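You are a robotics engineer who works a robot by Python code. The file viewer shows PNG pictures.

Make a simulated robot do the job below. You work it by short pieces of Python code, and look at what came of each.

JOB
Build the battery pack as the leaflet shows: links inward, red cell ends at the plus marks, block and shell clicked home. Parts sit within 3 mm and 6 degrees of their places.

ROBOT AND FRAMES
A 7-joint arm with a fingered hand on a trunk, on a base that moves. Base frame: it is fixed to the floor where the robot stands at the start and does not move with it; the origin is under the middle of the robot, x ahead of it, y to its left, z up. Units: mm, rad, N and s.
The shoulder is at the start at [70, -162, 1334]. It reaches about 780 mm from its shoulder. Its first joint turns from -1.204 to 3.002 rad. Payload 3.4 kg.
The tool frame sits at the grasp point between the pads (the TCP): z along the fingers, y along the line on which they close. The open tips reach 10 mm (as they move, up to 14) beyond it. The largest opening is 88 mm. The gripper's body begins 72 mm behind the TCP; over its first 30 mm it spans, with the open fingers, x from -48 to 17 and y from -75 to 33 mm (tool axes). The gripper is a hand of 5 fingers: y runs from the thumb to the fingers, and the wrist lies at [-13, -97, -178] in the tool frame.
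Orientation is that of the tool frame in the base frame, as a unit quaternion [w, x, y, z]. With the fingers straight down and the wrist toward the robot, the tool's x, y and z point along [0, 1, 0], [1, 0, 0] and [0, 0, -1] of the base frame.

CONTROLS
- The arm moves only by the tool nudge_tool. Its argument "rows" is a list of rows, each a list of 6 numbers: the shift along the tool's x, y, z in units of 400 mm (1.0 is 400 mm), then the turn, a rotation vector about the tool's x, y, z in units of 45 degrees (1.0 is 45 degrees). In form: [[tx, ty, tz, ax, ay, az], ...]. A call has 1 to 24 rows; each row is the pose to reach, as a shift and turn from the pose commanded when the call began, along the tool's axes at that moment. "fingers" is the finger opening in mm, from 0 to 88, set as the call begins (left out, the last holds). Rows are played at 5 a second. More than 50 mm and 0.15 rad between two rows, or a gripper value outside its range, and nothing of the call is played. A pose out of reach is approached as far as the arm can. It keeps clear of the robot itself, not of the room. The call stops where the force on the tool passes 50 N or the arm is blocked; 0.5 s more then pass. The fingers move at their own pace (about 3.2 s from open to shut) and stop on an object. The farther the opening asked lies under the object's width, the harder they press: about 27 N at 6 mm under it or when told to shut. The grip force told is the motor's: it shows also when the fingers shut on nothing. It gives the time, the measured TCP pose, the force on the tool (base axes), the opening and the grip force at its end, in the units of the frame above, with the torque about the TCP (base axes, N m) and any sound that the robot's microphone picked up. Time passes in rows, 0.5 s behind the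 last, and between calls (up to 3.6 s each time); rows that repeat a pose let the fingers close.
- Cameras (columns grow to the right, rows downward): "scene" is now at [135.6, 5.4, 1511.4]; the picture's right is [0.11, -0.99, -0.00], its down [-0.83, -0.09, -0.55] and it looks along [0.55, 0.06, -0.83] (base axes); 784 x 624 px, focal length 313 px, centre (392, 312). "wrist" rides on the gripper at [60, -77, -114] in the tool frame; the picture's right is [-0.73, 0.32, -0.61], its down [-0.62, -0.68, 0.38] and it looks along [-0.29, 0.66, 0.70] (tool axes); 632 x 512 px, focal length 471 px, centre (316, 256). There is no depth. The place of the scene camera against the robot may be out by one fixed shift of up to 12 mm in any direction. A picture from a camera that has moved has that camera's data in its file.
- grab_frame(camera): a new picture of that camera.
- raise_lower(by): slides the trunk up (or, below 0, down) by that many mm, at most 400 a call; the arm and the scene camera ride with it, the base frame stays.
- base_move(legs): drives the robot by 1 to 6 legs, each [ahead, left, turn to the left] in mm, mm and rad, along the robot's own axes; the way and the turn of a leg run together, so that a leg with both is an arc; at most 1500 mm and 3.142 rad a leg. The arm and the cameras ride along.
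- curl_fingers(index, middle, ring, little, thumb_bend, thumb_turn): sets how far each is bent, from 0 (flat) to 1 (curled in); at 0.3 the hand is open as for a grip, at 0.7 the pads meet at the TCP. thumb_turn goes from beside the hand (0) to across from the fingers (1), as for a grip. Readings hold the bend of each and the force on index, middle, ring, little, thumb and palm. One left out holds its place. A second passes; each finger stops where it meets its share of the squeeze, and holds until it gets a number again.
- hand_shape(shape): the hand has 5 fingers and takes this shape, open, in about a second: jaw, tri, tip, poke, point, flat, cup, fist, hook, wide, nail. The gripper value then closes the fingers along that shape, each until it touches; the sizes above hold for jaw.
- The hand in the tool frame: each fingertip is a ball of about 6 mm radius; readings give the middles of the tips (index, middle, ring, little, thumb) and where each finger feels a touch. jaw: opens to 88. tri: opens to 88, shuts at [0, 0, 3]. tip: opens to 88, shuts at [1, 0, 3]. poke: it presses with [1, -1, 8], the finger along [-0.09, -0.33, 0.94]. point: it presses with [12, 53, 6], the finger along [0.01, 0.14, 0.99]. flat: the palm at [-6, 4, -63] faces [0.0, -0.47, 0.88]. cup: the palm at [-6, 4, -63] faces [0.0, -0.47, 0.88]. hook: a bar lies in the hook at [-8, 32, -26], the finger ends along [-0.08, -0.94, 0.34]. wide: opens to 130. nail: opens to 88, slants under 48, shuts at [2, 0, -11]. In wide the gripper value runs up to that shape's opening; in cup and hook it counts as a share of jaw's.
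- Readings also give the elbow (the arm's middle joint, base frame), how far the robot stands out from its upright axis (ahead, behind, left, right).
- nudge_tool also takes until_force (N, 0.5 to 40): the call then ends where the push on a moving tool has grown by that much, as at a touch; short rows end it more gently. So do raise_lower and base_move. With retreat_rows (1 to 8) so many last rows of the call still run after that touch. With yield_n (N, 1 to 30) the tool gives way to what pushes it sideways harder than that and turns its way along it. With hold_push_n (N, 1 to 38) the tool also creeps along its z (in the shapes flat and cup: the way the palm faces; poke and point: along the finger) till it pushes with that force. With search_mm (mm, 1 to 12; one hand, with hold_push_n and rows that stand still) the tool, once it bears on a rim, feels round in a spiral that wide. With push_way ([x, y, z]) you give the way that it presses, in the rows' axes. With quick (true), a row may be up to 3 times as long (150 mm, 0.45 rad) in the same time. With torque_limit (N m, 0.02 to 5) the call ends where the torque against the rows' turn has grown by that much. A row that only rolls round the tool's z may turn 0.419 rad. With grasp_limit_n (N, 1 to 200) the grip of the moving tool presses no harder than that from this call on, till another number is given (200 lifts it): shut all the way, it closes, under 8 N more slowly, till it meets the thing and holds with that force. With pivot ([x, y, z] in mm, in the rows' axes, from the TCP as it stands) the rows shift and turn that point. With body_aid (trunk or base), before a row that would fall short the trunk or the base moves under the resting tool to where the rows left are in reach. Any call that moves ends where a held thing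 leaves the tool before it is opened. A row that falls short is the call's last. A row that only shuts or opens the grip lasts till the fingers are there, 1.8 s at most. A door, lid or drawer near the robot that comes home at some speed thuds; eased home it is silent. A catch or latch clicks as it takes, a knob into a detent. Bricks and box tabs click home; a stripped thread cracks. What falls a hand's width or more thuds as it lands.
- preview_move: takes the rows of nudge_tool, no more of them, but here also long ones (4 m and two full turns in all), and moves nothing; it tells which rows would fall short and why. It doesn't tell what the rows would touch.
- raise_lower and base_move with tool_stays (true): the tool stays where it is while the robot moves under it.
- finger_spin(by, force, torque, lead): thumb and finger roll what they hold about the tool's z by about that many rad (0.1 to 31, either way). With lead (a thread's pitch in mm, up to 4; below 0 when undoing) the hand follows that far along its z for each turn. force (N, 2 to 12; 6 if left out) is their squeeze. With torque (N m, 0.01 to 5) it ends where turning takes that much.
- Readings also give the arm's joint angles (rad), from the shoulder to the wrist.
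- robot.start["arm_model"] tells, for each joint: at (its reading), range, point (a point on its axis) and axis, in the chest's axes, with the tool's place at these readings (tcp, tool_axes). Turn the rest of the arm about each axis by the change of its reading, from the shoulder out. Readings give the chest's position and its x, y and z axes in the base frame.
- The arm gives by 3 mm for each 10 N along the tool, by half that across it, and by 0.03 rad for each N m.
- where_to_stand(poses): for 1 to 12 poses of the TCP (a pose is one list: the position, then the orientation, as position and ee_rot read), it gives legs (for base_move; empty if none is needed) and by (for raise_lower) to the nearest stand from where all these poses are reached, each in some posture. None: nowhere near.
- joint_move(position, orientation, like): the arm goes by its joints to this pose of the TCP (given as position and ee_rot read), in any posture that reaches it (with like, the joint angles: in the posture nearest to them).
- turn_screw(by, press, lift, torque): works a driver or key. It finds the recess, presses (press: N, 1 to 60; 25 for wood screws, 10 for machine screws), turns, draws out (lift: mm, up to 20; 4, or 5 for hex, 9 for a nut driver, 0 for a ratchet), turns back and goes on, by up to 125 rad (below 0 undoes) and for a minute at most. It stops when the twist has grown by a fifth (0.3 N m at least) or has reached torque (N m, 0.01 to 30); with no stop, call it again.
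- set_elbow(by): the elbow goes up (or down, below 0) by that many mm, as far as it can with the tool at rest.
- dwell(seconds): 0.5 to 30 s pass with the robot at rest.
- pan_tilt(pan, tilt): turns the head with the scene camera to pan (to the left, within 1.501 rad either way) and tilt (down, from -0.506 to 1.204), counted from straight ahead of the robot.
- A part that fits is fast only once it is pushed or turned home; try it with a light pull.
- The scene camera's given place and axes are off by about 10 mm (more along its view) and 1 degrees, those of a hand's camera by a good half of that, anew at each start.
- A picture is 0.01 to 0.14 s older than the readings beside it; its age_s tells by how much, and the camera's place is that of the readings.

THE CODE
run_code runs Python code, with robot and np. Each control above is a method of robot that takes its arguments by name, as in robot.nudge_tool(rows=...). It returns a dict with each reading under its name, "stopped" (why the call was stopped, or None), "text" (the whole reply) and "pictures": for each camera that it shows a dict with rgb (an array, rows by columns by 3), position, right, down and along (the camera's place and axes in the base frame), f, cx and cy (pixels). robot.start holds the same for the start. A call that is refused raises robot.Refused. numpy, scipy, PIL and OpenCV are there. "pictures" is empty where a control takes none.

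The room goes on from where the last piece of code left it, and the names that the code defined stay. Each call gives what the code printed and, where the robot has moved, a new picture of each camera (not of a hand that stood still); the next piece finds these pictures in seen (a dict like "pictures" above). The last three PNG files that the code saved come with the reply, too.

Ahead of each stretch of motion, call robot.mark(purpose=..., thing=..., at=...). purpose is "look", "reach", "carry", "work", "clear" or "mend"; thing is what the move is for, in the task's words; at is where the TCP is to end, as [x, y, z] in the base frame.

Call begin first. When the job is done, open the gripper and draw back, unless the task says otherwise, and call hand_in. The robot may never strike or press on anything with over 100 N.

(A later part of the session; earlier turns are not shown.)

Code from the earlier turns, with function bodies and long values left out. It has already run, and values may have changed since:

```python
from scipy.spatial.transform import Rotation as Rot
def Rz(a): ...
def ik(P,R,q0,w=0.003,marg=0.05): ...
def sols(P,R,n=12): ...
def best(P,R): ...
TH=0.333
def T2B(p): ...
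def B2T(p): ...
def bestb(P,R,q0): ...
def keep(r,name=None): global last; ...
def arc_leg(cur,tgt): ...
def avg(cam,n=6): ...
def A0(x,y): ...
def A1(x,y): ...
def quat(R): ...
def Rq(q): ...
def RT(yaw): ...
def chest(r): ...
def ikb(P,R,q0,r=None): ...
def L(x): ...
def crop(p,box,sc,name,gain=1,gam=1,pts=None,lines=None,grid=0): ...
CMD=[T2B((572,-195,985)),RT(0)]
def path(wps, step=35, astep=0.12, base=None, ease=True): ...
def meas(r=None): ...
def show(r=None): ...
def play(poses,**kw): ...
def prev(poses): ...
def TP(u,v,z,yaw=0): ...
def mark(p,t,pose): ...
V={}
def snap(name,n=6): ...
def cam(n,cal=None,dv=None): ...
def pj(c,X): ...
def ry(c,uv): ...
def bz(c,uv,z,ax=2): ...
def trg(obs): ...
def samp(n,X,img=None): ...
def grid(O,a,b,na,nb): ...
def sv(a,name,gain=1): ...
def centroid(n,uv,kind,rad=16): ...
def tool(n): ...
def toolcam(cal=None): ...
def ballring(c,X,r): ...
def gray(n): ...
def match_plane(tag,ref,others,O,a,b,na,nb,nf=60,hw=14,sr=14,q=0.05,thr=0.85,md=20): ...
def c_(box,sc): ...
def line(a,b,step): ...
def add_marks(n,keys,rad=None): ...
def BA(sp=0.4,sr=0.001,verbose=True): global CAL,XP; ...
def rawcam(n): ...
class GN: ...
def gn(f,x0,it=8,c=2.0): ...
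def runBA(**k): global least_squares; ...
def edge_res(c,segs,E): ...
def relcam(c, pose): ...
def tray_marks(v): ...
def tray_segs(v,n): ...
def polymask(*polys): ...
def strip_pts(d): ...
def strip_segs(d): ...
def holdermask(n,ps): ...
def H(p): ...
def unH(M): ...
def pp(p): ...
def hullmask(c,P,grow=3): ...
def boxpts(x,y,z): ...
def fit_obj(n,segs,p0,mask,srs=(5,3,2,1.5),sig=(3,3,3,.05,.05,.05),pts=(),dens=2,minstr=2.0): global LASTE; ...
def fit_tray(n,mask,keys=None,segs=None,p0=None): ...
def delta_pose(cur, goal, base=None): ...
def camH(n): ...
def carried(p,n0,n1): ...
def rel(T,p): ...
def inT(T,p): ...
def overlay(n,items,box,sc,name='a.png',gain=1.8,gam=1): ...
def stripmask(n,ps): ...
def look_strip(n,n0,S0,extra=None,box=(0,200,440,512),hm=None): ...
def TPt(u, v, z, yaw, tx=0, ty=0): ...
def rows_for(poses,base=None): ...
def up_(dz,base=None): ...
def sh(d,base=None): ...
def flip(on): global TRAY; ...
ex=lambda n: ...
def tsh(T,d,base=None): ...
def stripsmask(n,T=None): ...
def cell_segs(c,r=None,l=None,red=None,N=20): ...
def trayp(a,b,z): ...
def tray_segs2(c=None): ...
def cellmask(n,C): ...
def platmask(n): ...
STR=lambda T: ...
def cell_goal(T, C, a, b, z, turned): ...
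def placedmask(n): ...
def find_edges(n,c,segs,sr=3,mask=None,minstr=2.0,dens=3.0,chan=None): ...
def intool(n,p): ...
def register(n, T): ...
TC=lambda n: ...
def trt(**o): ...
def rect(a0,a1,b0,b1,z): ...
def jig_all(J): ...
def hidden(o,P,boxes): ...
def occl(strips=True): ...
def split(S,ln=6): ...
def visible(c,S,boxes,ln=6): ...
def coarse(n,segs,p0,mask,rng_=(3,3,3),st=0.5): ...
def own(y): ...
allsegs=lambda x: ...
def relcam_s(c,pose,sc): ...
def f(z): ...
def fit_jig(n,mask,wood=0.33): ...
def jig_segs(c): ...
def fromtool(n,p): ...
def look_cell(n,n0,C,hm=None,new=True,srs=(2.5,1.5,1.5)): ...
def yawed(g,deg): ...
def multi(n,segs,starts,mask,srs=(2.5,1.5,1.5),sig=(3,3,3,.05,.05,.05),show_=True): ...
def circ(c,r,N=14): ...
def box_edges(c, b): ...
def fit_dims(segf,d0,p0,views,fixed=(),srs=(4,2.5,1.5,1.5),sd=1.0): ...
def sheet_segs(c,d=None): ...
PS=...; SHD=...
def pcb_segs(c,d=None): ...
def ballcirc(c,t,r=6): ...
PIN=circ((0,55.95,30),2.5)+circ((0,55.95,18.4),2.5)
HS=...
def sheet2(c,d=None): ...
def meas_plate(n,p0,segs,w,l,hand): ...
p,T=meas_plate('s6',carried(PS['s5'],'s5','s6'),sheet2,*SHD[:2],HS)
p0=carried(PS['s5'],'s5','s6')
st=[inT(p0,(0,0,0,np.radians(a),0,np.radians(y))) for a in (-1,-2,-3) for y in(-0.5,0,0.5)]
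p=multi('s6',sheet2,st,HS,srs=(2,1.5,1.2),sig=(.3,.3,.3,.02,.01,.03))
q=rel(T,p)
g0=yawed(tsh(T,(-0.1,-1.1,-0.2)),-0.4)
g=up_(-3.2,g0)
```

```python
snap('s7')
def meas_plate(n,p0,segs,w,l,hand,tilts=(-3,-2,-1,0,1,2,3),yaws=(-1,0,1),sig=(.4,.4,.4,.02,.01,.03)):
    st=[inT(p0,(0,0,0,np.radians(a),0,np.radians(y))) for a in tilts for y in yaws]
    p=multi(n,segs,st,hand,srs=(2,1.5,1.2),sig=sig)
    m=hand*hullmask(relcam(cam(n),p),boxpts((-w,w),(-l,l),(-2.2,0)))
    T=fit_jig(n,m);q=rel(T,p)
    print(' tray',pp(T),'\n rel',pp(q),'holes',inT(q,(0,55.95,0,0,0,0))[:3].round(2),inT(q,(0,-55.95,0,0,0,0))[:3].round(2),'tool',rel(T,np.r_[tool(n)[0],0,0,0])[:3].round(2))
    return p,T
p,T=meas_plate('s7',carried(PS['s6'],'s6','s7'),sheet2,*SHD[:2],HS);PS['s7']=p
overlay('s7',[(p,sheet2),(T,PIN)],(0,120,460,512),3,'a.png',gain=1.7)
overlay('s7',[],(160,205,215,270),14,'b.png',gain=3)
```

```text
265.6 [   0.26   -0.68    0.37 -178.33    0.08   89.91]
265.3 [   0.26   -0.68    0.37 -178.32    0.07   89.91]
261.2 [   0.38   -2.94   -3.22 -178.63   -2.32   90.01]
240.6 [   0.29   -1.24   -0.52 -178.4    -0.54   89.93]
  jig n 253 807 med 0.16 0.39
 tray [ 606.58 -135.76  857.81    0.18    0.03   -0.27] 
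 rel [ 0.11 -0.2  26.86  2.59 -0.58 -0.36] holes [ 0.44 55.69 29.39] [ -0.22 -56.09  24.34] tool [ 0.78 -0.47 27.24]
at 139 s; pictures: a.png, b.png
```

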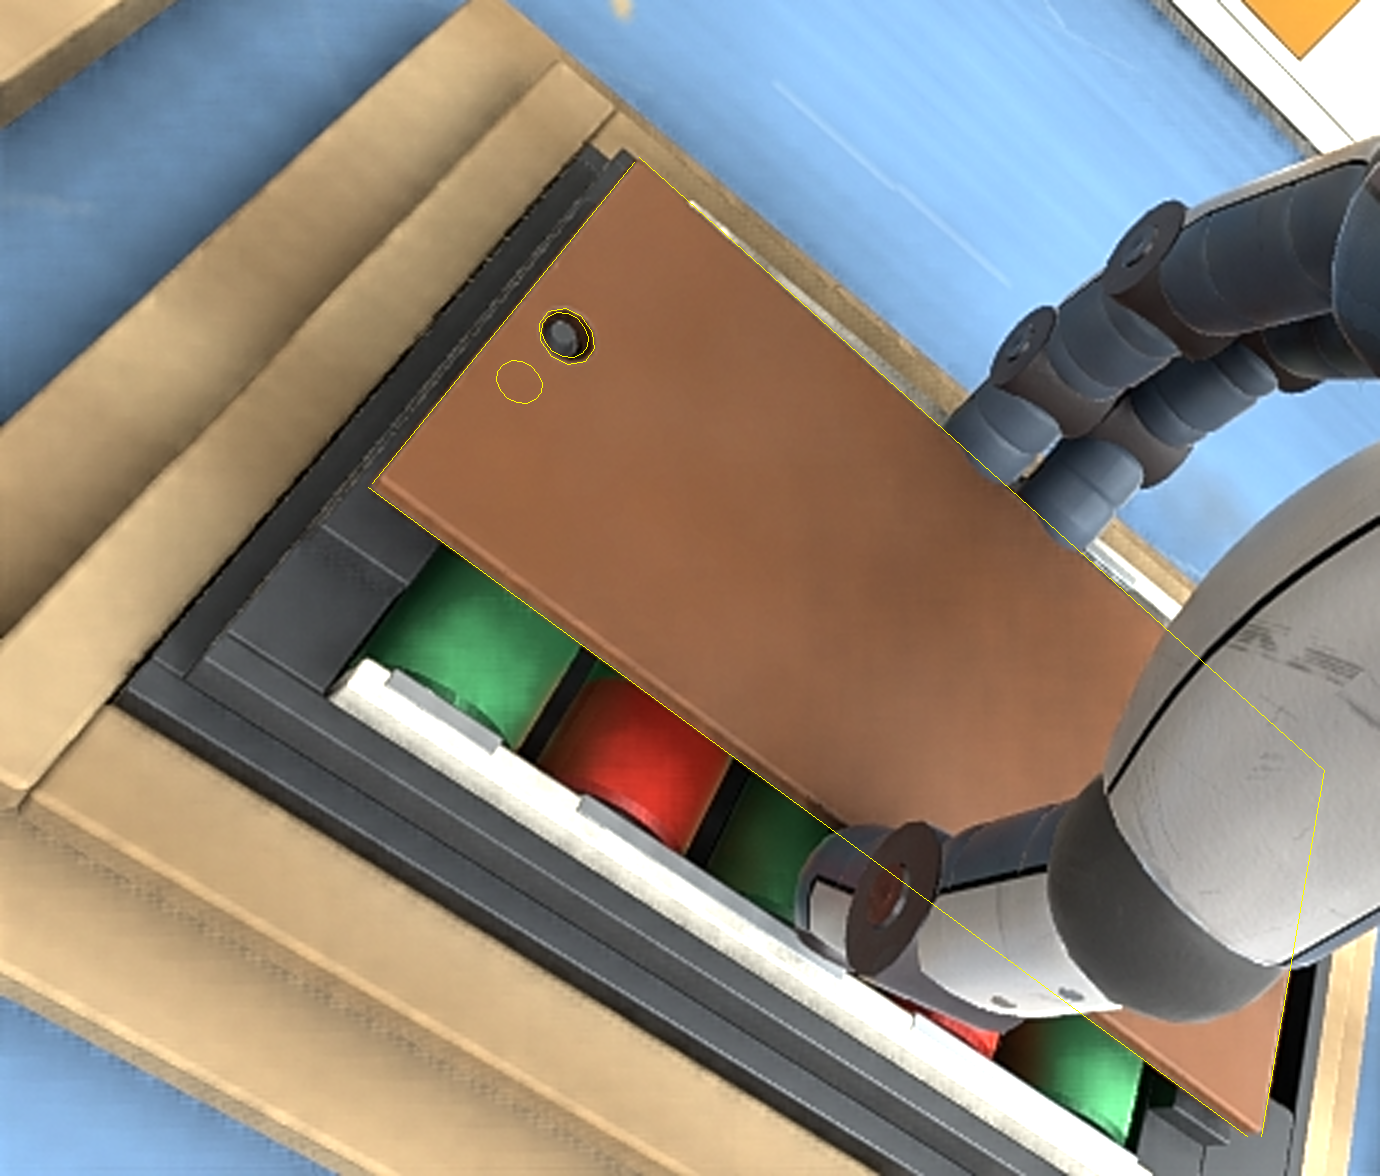

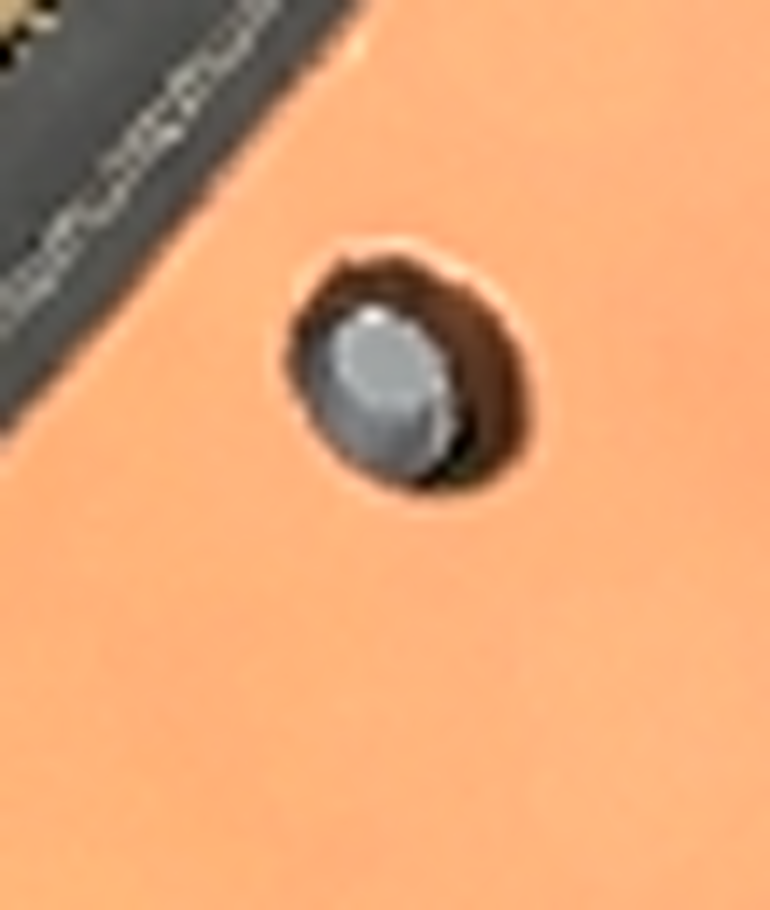

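```python
g=tsh(T,(-0.45,0.35,0.0));g=(g[0],Rz(TH)@Rot.from_rotvec(np.radians([-1.0,0,0.25])).as_matrix()@Rz(-TH)@g[1])
mark('carry','brown sheet',g)
r=play(line(CMD,g,0.3),until_force=2.5)
```

```text
t 139.8 stopped None | TCP [ 606.6 -135.1  885.2] cmd [ 606.6 -136.4  884.2] yaw -0.5 z [ 0.008 -0.001 -1.   ] | F [ 0.   0.3 -0.8] M [-0.01  0.01  0.  ] | w 45.0 8.4 [4.4, 4.4, 0.1, 0.0, 8.5, 0.0]
  q [1.077, 1.131, -2.093, 1.995, -0.073, -0.831, 1.841] tips [[7.1, 29.1, 2.7], [-5.9, 29.0, 2.6], [-21.2, -4.2, -54.9], [-31.3, -5.6, -59.3], [-0.6, -28.8, 1.3]] chest [ 227.5  117.2 1333.9]
   touch [[7.1, 25.7, 3.7], [-5.9, 24.3, 2.6], None, None, [-0.5, -25.0, 2.0]]
   joints allow a turn about the tool's z of [0.698, -5.585]
at 140 s; pictures: scene, wrist
```

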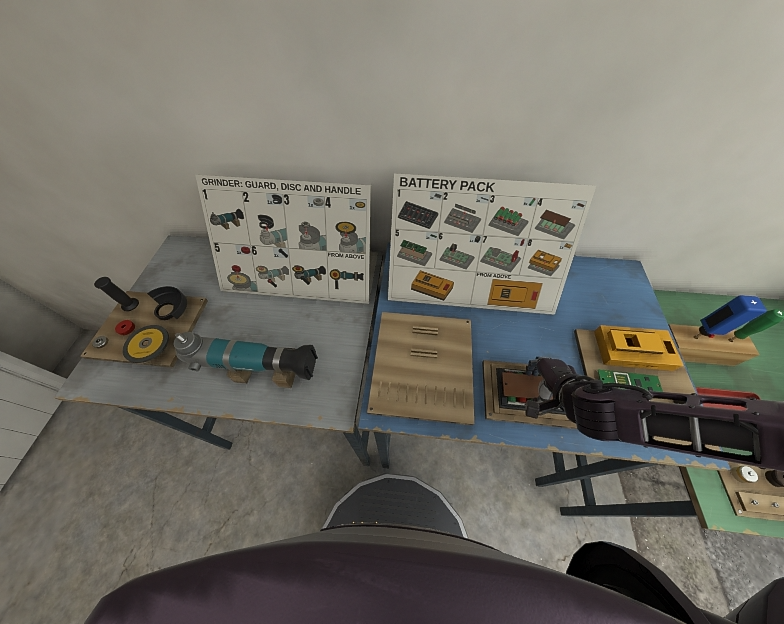

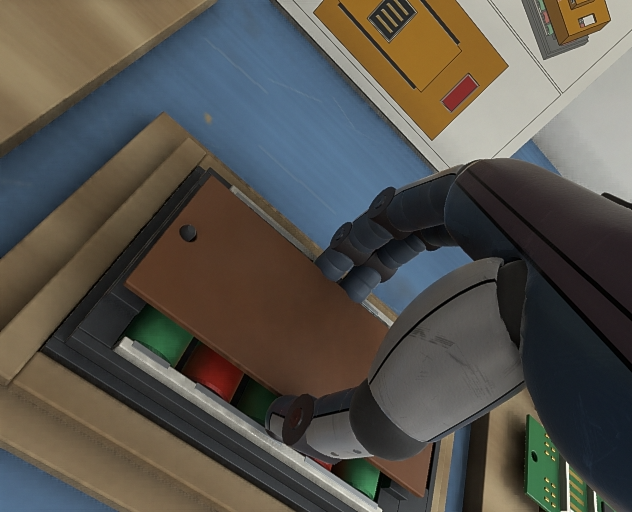

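```python
snap('s8')
p,T=meas_plate('s8',carried(PS['s7'],'s7','s8'),sheet2,*SHD[:2],HS);PS['s8']=p
overlay('s8',[(p,sheet2),(T,PIN)],(0,120,460,512),3,'a.png',gain=1.7)
overlay('s8',[],(160,205,215,270),14,'b.png',gain=3)
```

```text
254.0 [   0.05   -1.25   -0.84 -179.73   -0.17   89.97]
254.0 [   0.05   -1.24   -0.83 -179.73   -0.16   89.98]
253.1 [   0.02   -0.57    0.3  -179.44    0.52   89.85]
253.0 [   0.02   -0.57    0.29 -179.44    0.51   89.85]
  jig n 254 807 med 0.18 0.35
 tray [ 606.42 -135.21  857.77    0.38    0.02   -0.18] 
 rel [-1.09 -0.08 28.   -0.01 -0.54 -0.36] holes [-0.74 55.87 28.  ] [ -1.45 -56.03  28.01] tool [ 0.16 -0.15 27.18]
at 140 s; pictures: a.png, b.png
```

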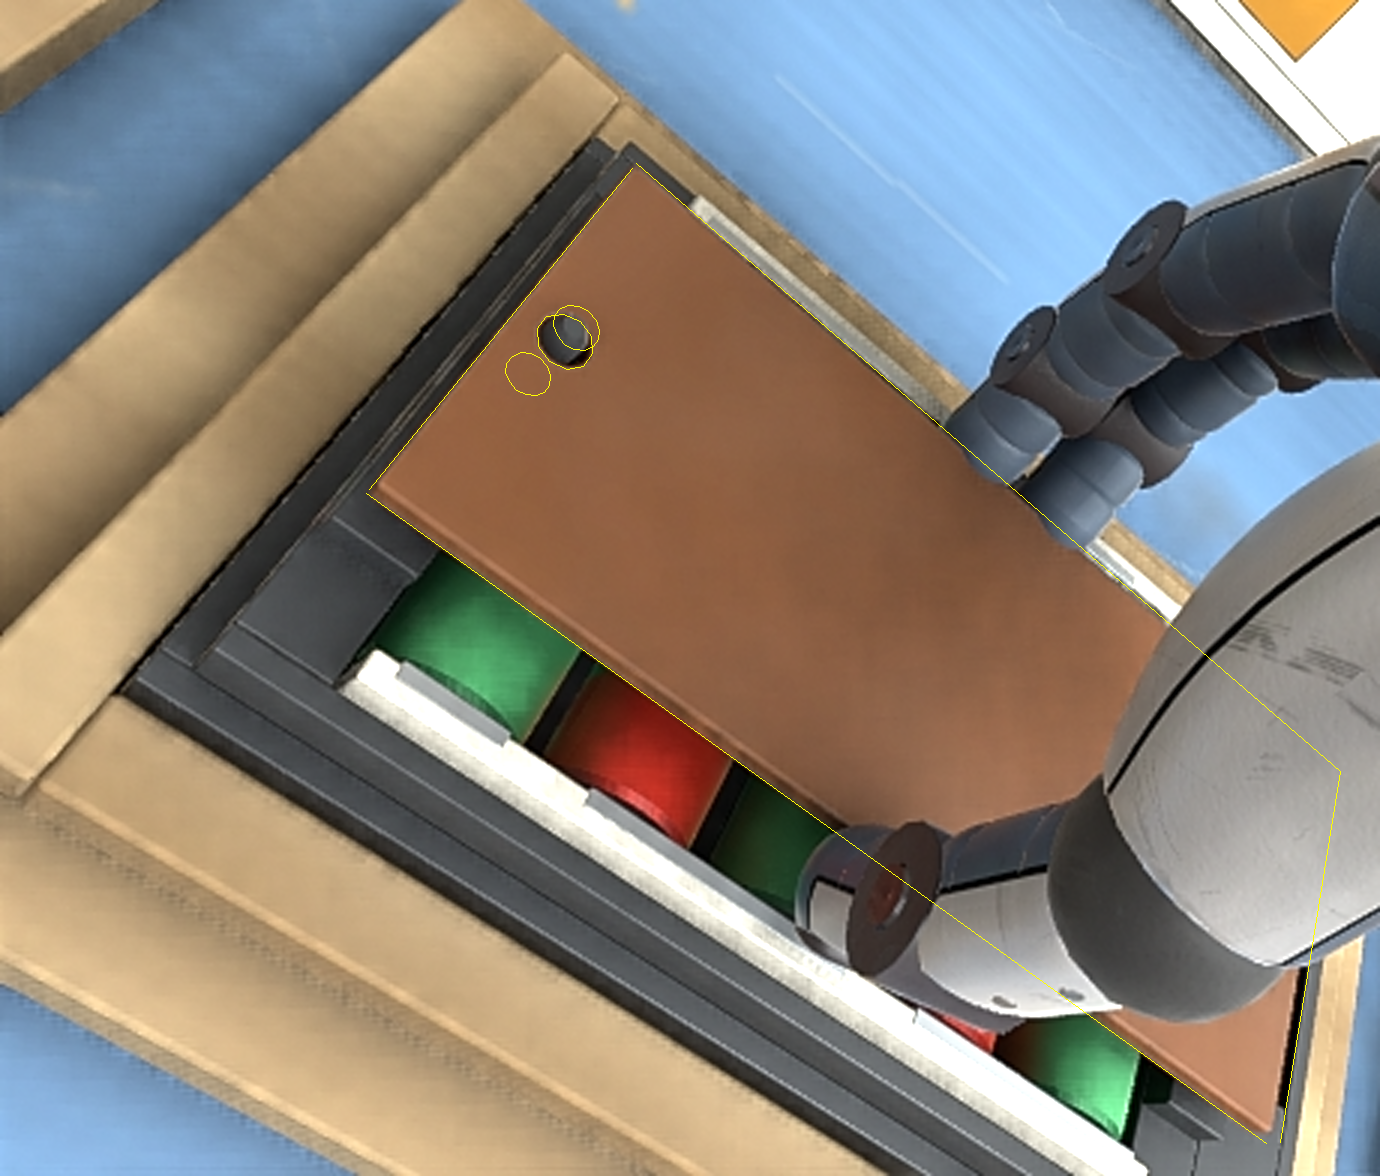

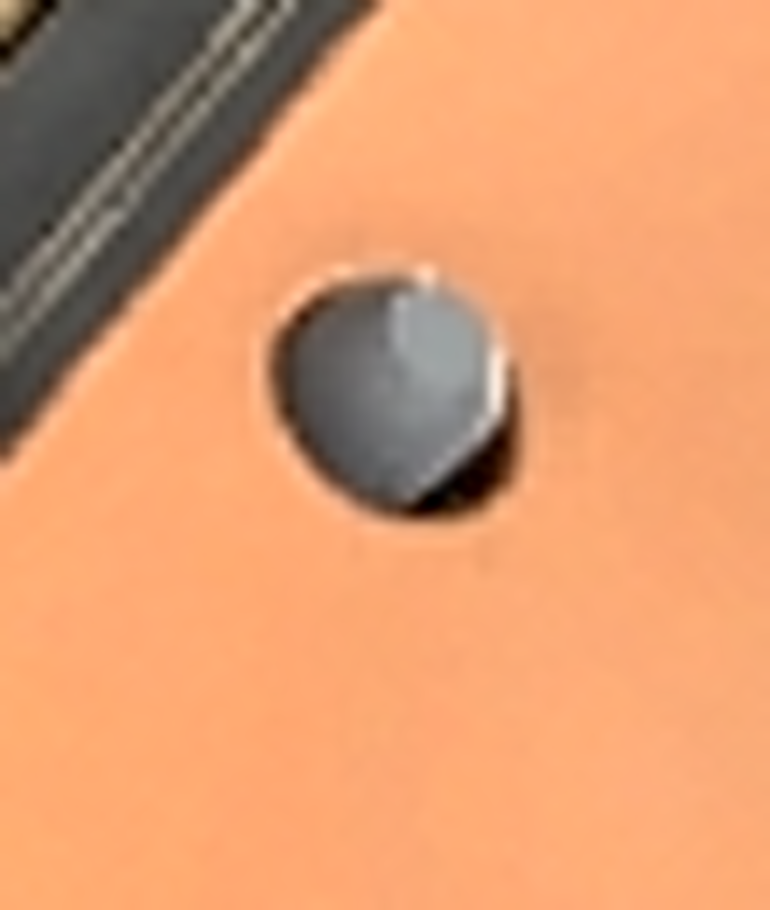

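```python
print(list(V))
for n in ['w0','w1','w2','w3','c1c','c1d','c2d','s1','s2']:
    print(n,cam(n)[0].round(0),pj(n,np.array([[685.6,-310.3,882],[772,-310,882],[772,-460,882],[686,-460,882]])).round(0).tolist())
crop(V['w1'],(0,0,632,512),2,'a.png')
crop(V['w2'],(0,0,632,512),2,'b.png')
crop(V['w3'],(0,0,632,512),2,'c.png')
```

```text
['w0', 'w1', 'w2', 'w3', 'w4', 'w5', 'w6', 'w7', 'w8', 'w9', 'w10', 'w11', 'w12', 'w13', 'w14', 'w15', 'w16', 'w17', 'w18', 'w19', 'w20', 'w21', 'c1a', 'c1b', 'c1c', 'c1d', 'c1e', 'c1f', 'c2a', 'c2b', 'c2c', 'c2d', 'c2e', 'c2f', 'c2g', 'c3a', 'c3b', 'c3c', 'c3d', 'c3e', 'c3f', 'c4a', 'c4b', 'c4c', 'c4d', 'c4e', 'c5a', 'c5b', 'c5c', 'c5d', 'c5e', 'c5f', 's1', 's2', 's3', 's4', 's5', 's6', 's7', 's8']
w0 [ 219. -439. 1173.] [[11.0, -154.0], [49.0, -192.0], [200.0, -74.0], [182.0, -31.0]]
w1 [ 576. -221. 1173.] [[193.0, 399.0], [249.0, 298.0], [384.0, 403.0], [357.0, 507.0]]
w2 [ 486. -127. 1105.] [[396.0, 340.0], [418.0, 258.0], [521.0, 358.0], [517.0, 445.0]]
w3 [ 500.  -48. 1125.] [[442.0, 418.0], [456.0, 331.0], [550.0, 418.0], [550.0, 507.0]]
c1c [ 672.  -71. 1022.] [[277.0, 30.0], [140.0, -110.0], [263.0, -148.0], [351.0, -45.0]]
c1d [ 674.  -72. 1007.] [[302.0, 18.0], [165.0, -131.0], [287.0, -161.0], [374.0, -53.0]]
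c2d [ 673.  -27. 1016.] [[322.0, 1.0], [205.0, -127.0], [304.0, -156.0], [383.0, -60.0]]
s1 [ 476. -281. 1014.] [[329.0, 108.0], [370.0, 42.0], [513.0, 200.0], [507.0, 286.0]]
s2 [ 476. -280.  988.] [[366.0, 75.0], [402.0, 11.0], [549.0, 182.0], [550.0, 271.0]]
at 140 s; pictures: a.png, b.png, c.png
```

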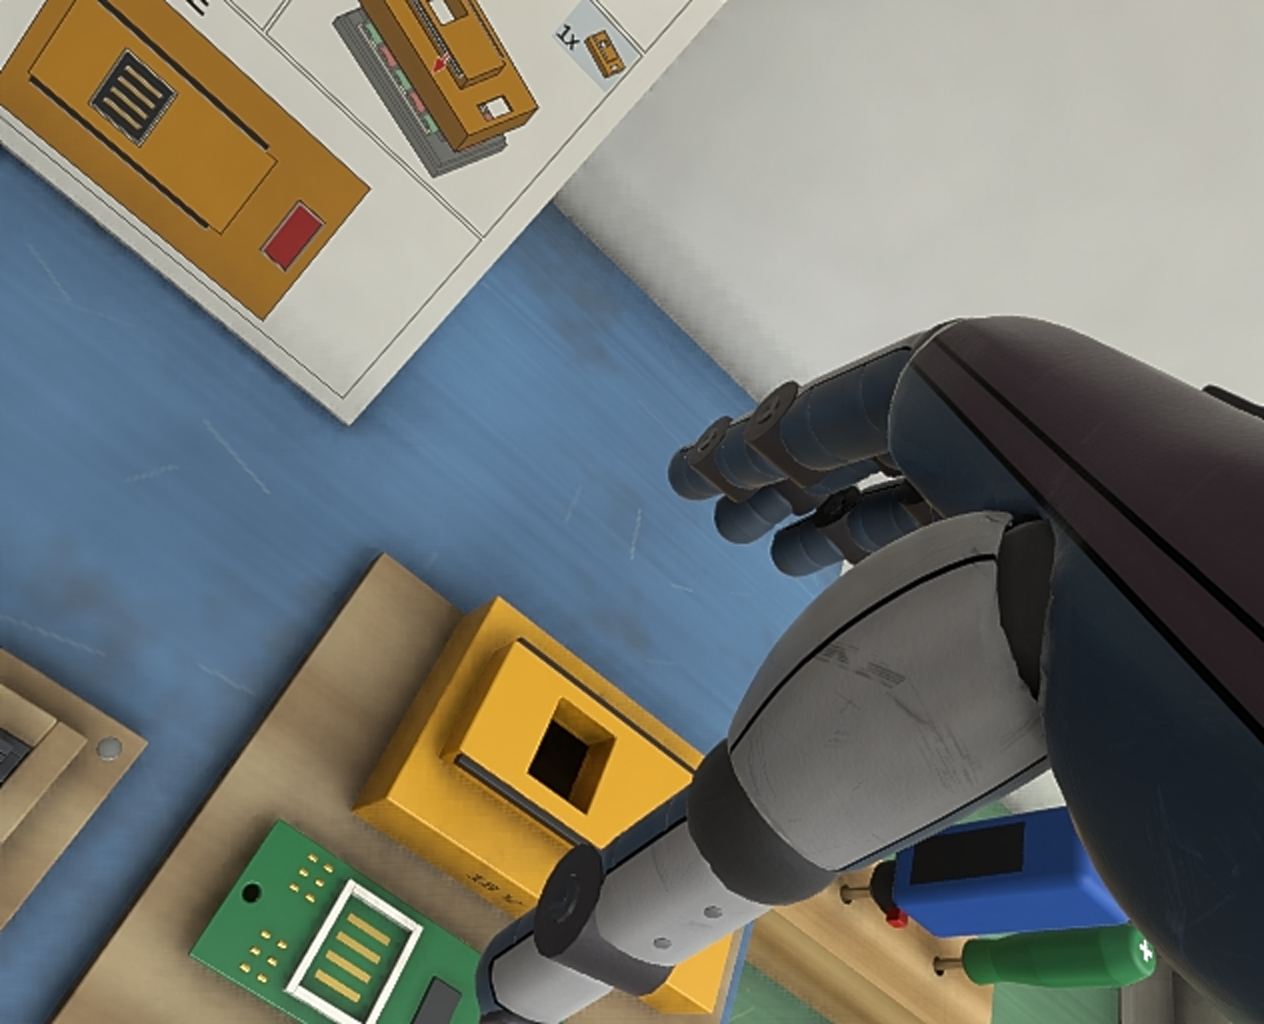

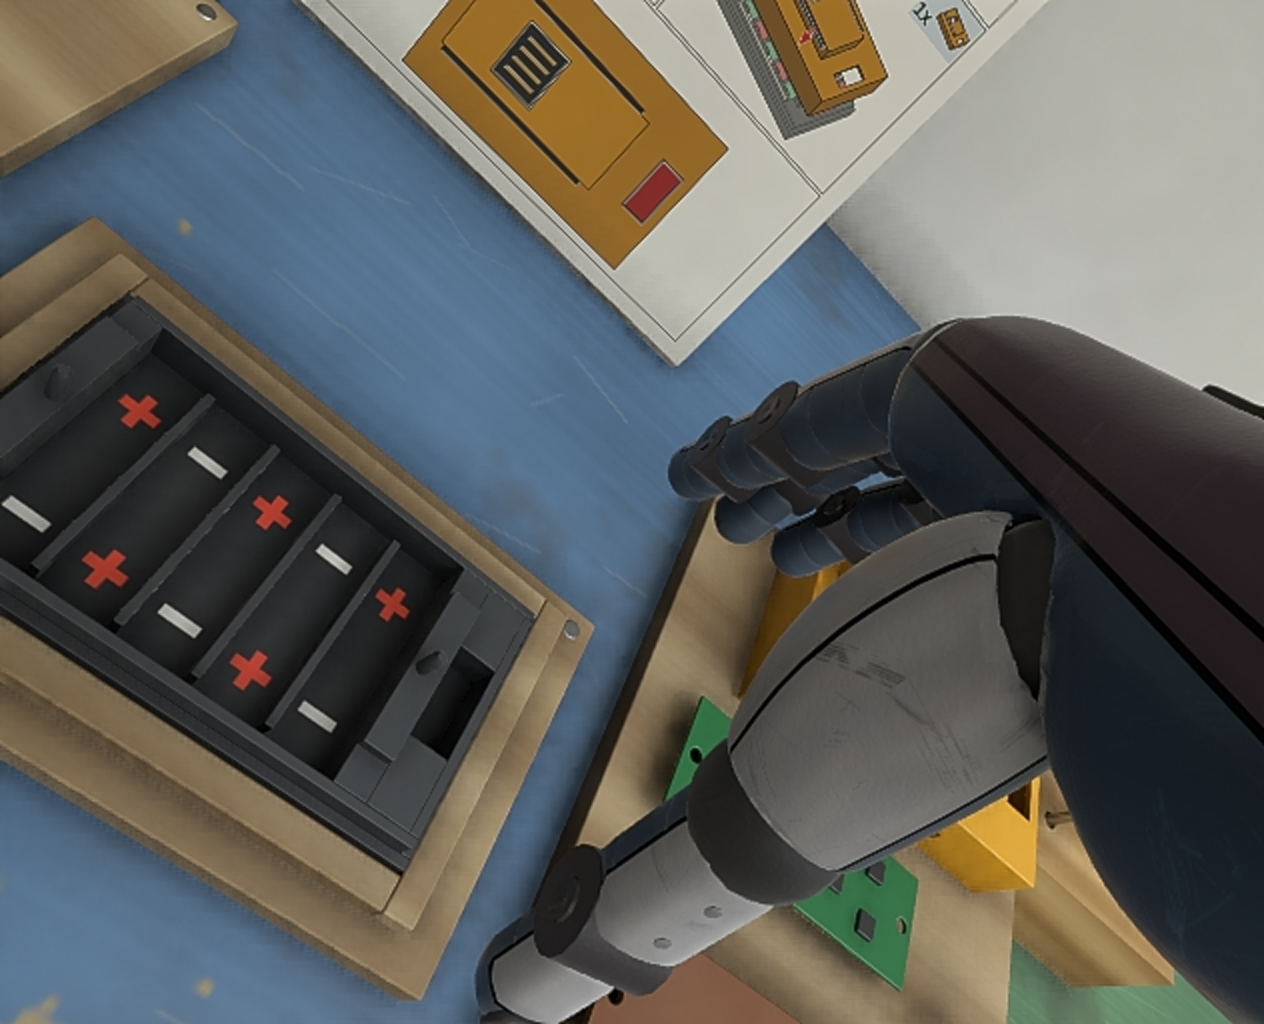

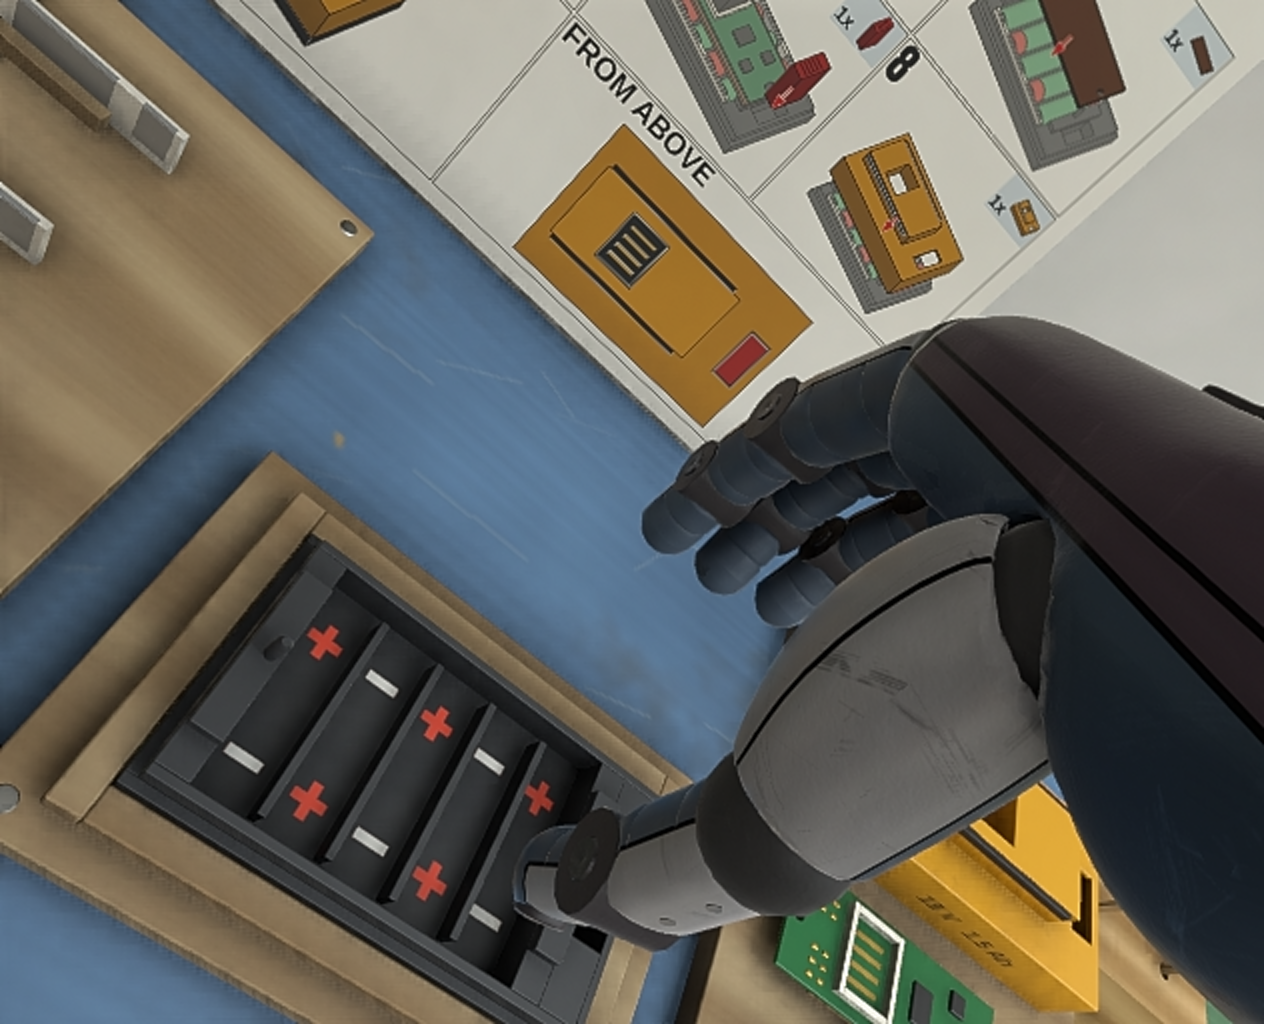

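```python
h=lambda x,y:np.array([x/2,y/2])
O={'NLt':{'w1':h(385,797),'s1':h(657,217),'s2':(366,75)},'FLt':{'w1':h(498,596),'s1':h(746,85),'s2':(402,13)},
'NLb':{'w1':h(355,810),'s1':h(601,271),'s2':(330,107),'w2':h(738,695)},'NRt':{'w1':h(713,1012),'w2':h(1036,887),'w3':h(1097,1010)},
'NRb':{'w1':h(668,1012),'w2':h(970,889),'w3':h(1036,1008)},
'wFL':{'w1':h(561,697),'s1':h(836,176),'s2':(452,59)},'wFR':{'w1':h(615,738),'s1':h(895,237),'s2':(482,91)},
'wNR':{'w1':h(588,812),'s1':h(883,293),'s2':(480,120),'w3':h(1013,847)},'wNL':{'w1':h(527,768),'s1':h(818,225),'s2':(446,85)}}
for k,o in O.items():
    x,e=trg({n:np.array(u,float) for n,u in o.items()});print(k,x.round(1),e)
crop(V['s1'],(290,30,500,200),6,'a.png',gain=1.1)
crop(V['w1'],(170,290,380,470),6,'b.png',gain=1.1)
crop(V['s8'],(300,150,480,320),7,'c.png',gain=2)
```

```text
NLt [ 685.5 -310.1  881.9] [0.7, 0.6, 1.0]
FLt [ 772.1 -310.8  882.1] [1.2, 2.0, 1.1]
NLb [ 686.4 -310.1  855.7] [1.0, 1.8, 0.7, 1.8]
NRt [ 686.5 -458.9  882.3] [0.3, 1.2, 1.1]
NRb [ 689.9 -463.3  849.2] [1.7, 1.5, 0.2]
wFL [ 745.  -345.1  896. ] [0.4, 1.7, 1.4]
wFR [ 744.  -370.6  897.5] [0.2, 1.8, 2.1]
wNR [ 714.3 -372.2  896.8] [0.3, 2.3, 0.2, 1.3]
wNL [ 715.1 -345.5  895.9] [1.6, 2.2, 1.7]
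at 140 s; pictures: a.png, b.png, c.png
```

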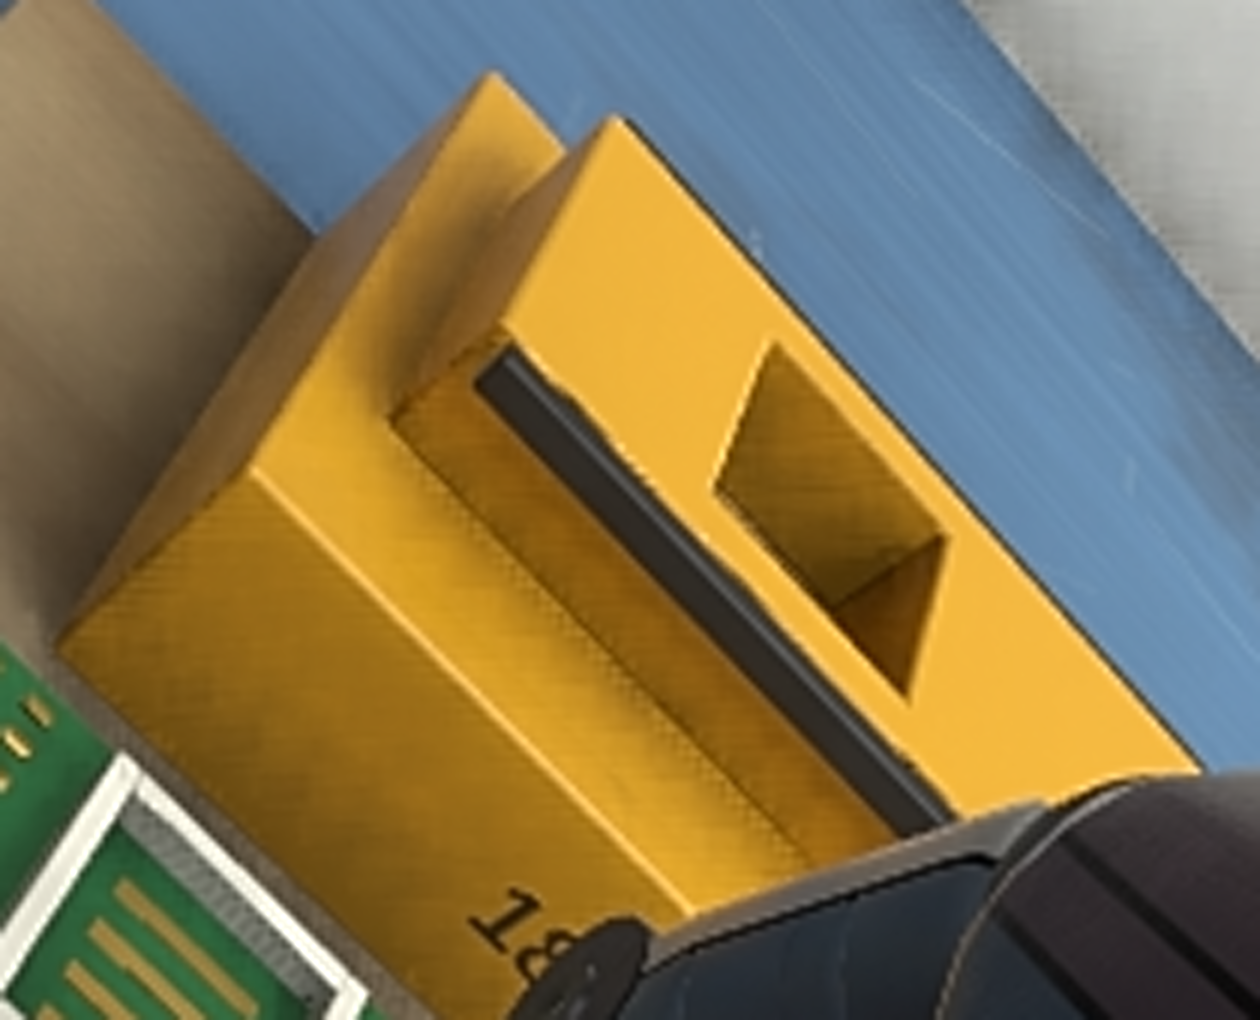

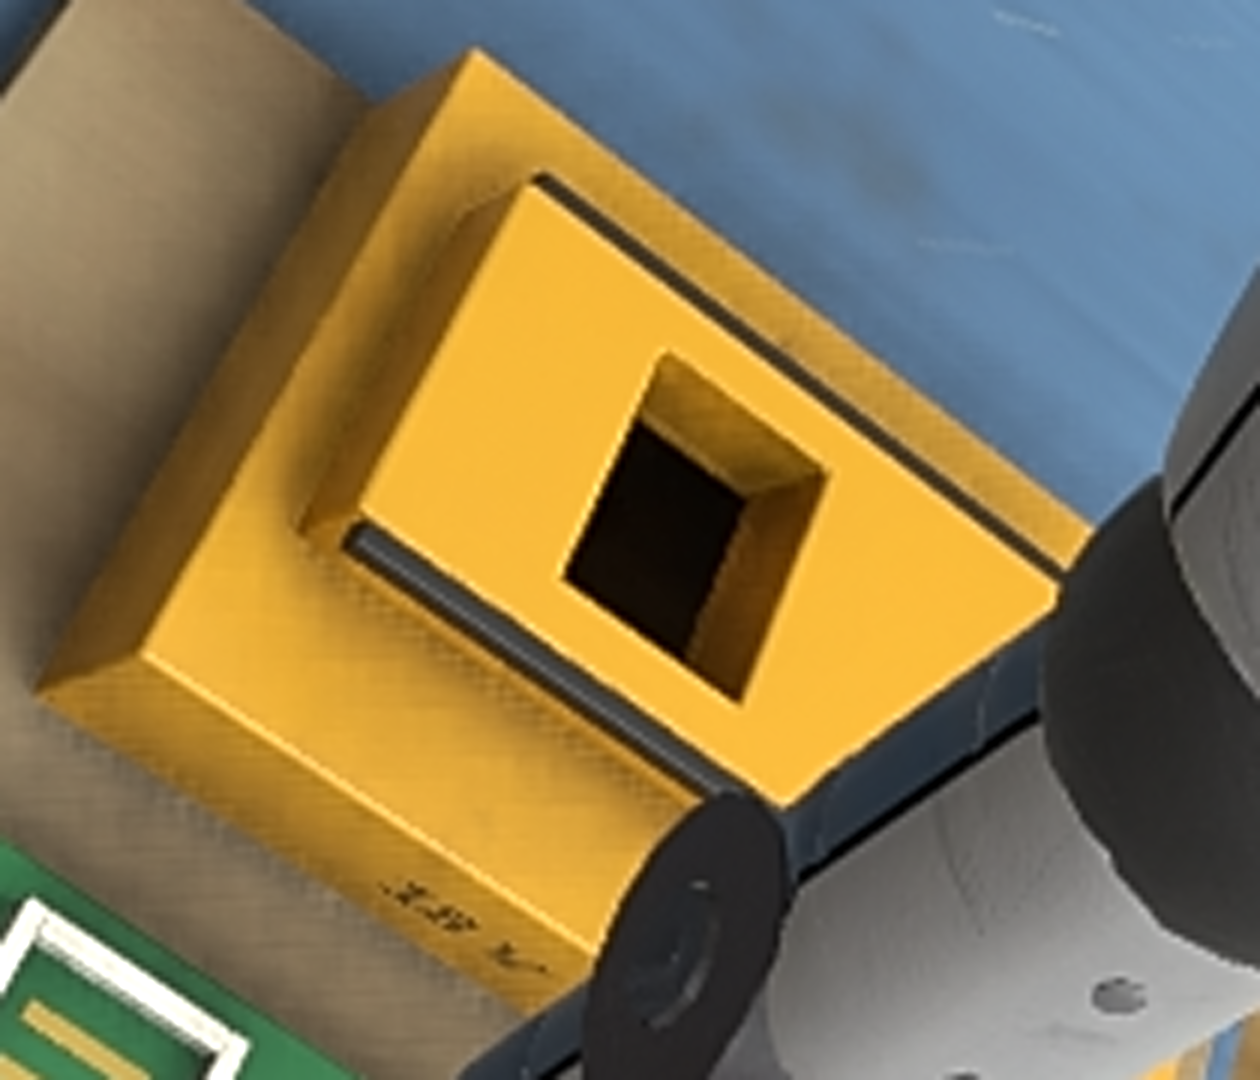

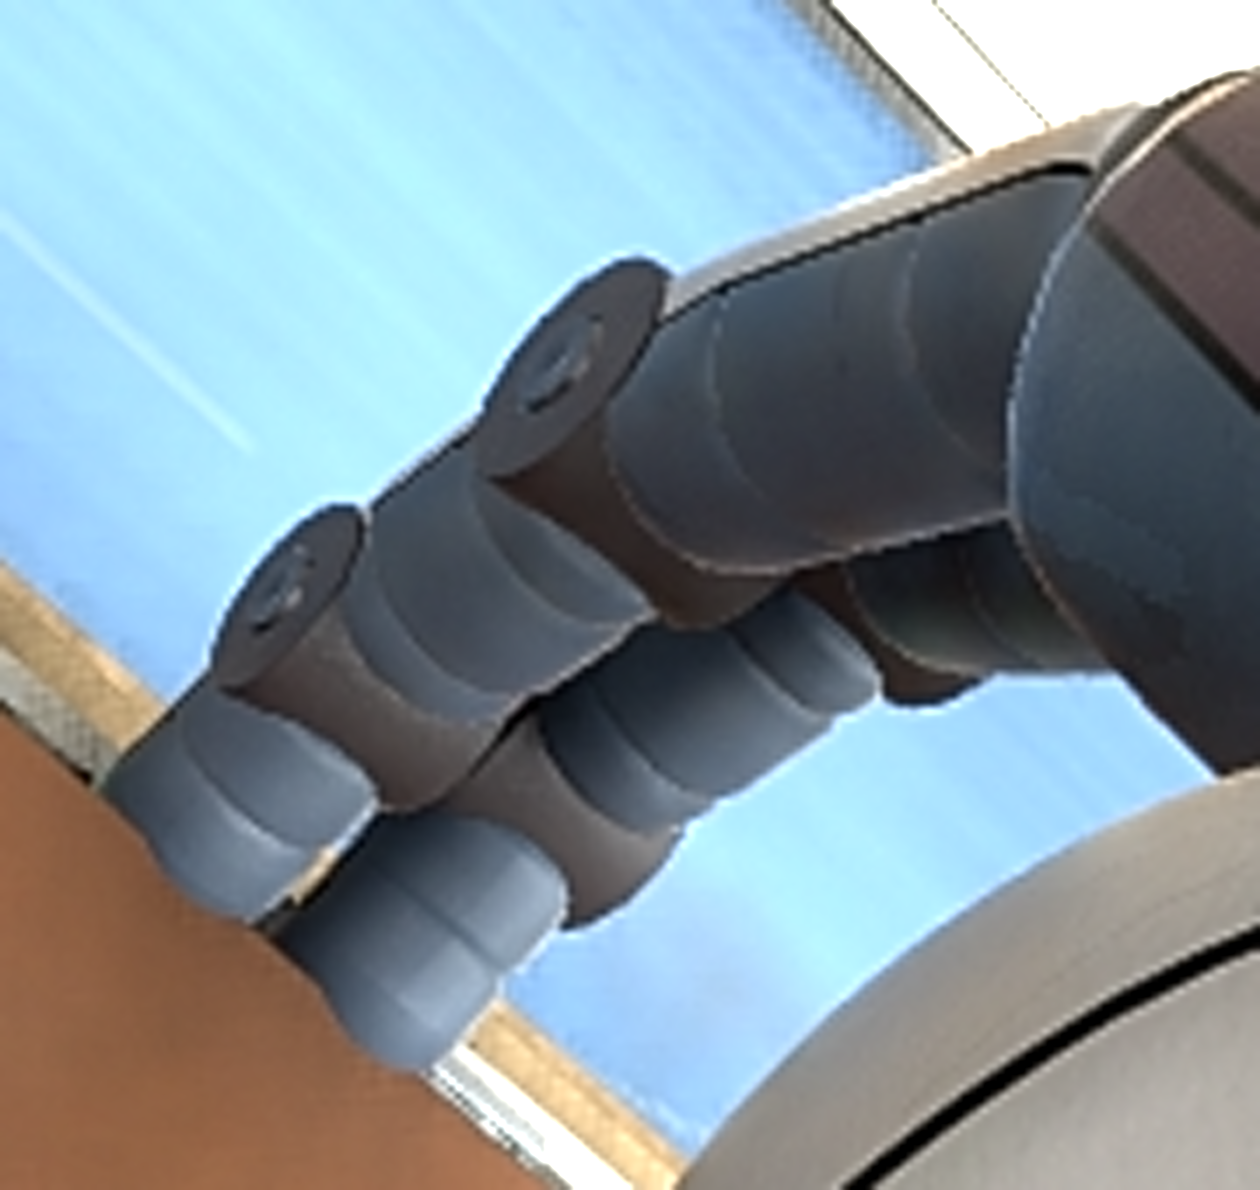

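```python
tc=toolcam();f=c_((300,150,480,320),7)
def ring(c,r): return pj(tc,np.array([c+r*np.array([0,np.cos(a),np.sin(a)]) for a in np.linspace(0,2*np.pi,33)]))
for x in (14,15,16,17): print(x,bz(tc,f(287,595),x,0).round(1),bz(tc,f(572,367),x+2,0).round(1))
d=bz(tc,f(287,595),14.5,0)
ls=[ring(d,6.2),ring(d-[13.5,0,0],6.2),ring(d-[27.5,0,0]+[0,2,0],6.2)]+[ballcirc(tc,np.array(t)) for t in([7.1,28.6,2.9],[-6.7,28.6,3.1])]
crop(V['s8'],(300,150,480,320),7,'a.png',gain=2,lines=ls)
crop(V['s2'],(300,150,480,320),7,'b.png',gain=2)
crop(avg('scene'),(570,310,730,450),7,'c.png',gain=1.3)
```

```text
14 [ 14.   32.8 -11.3] [ 16.   33.  -33.9]
15 [ 15.   30.5 -13.4] [ 17.   30.6 -35.6]
16 [ 16.   28.2 -15.5] [ 18.   28.3 -37.3]
17 [ 17.   25.9 -17.6] [ 19.   25.9 -39.1]
at 140 s; pictures: a.png, b.png, c.png
```

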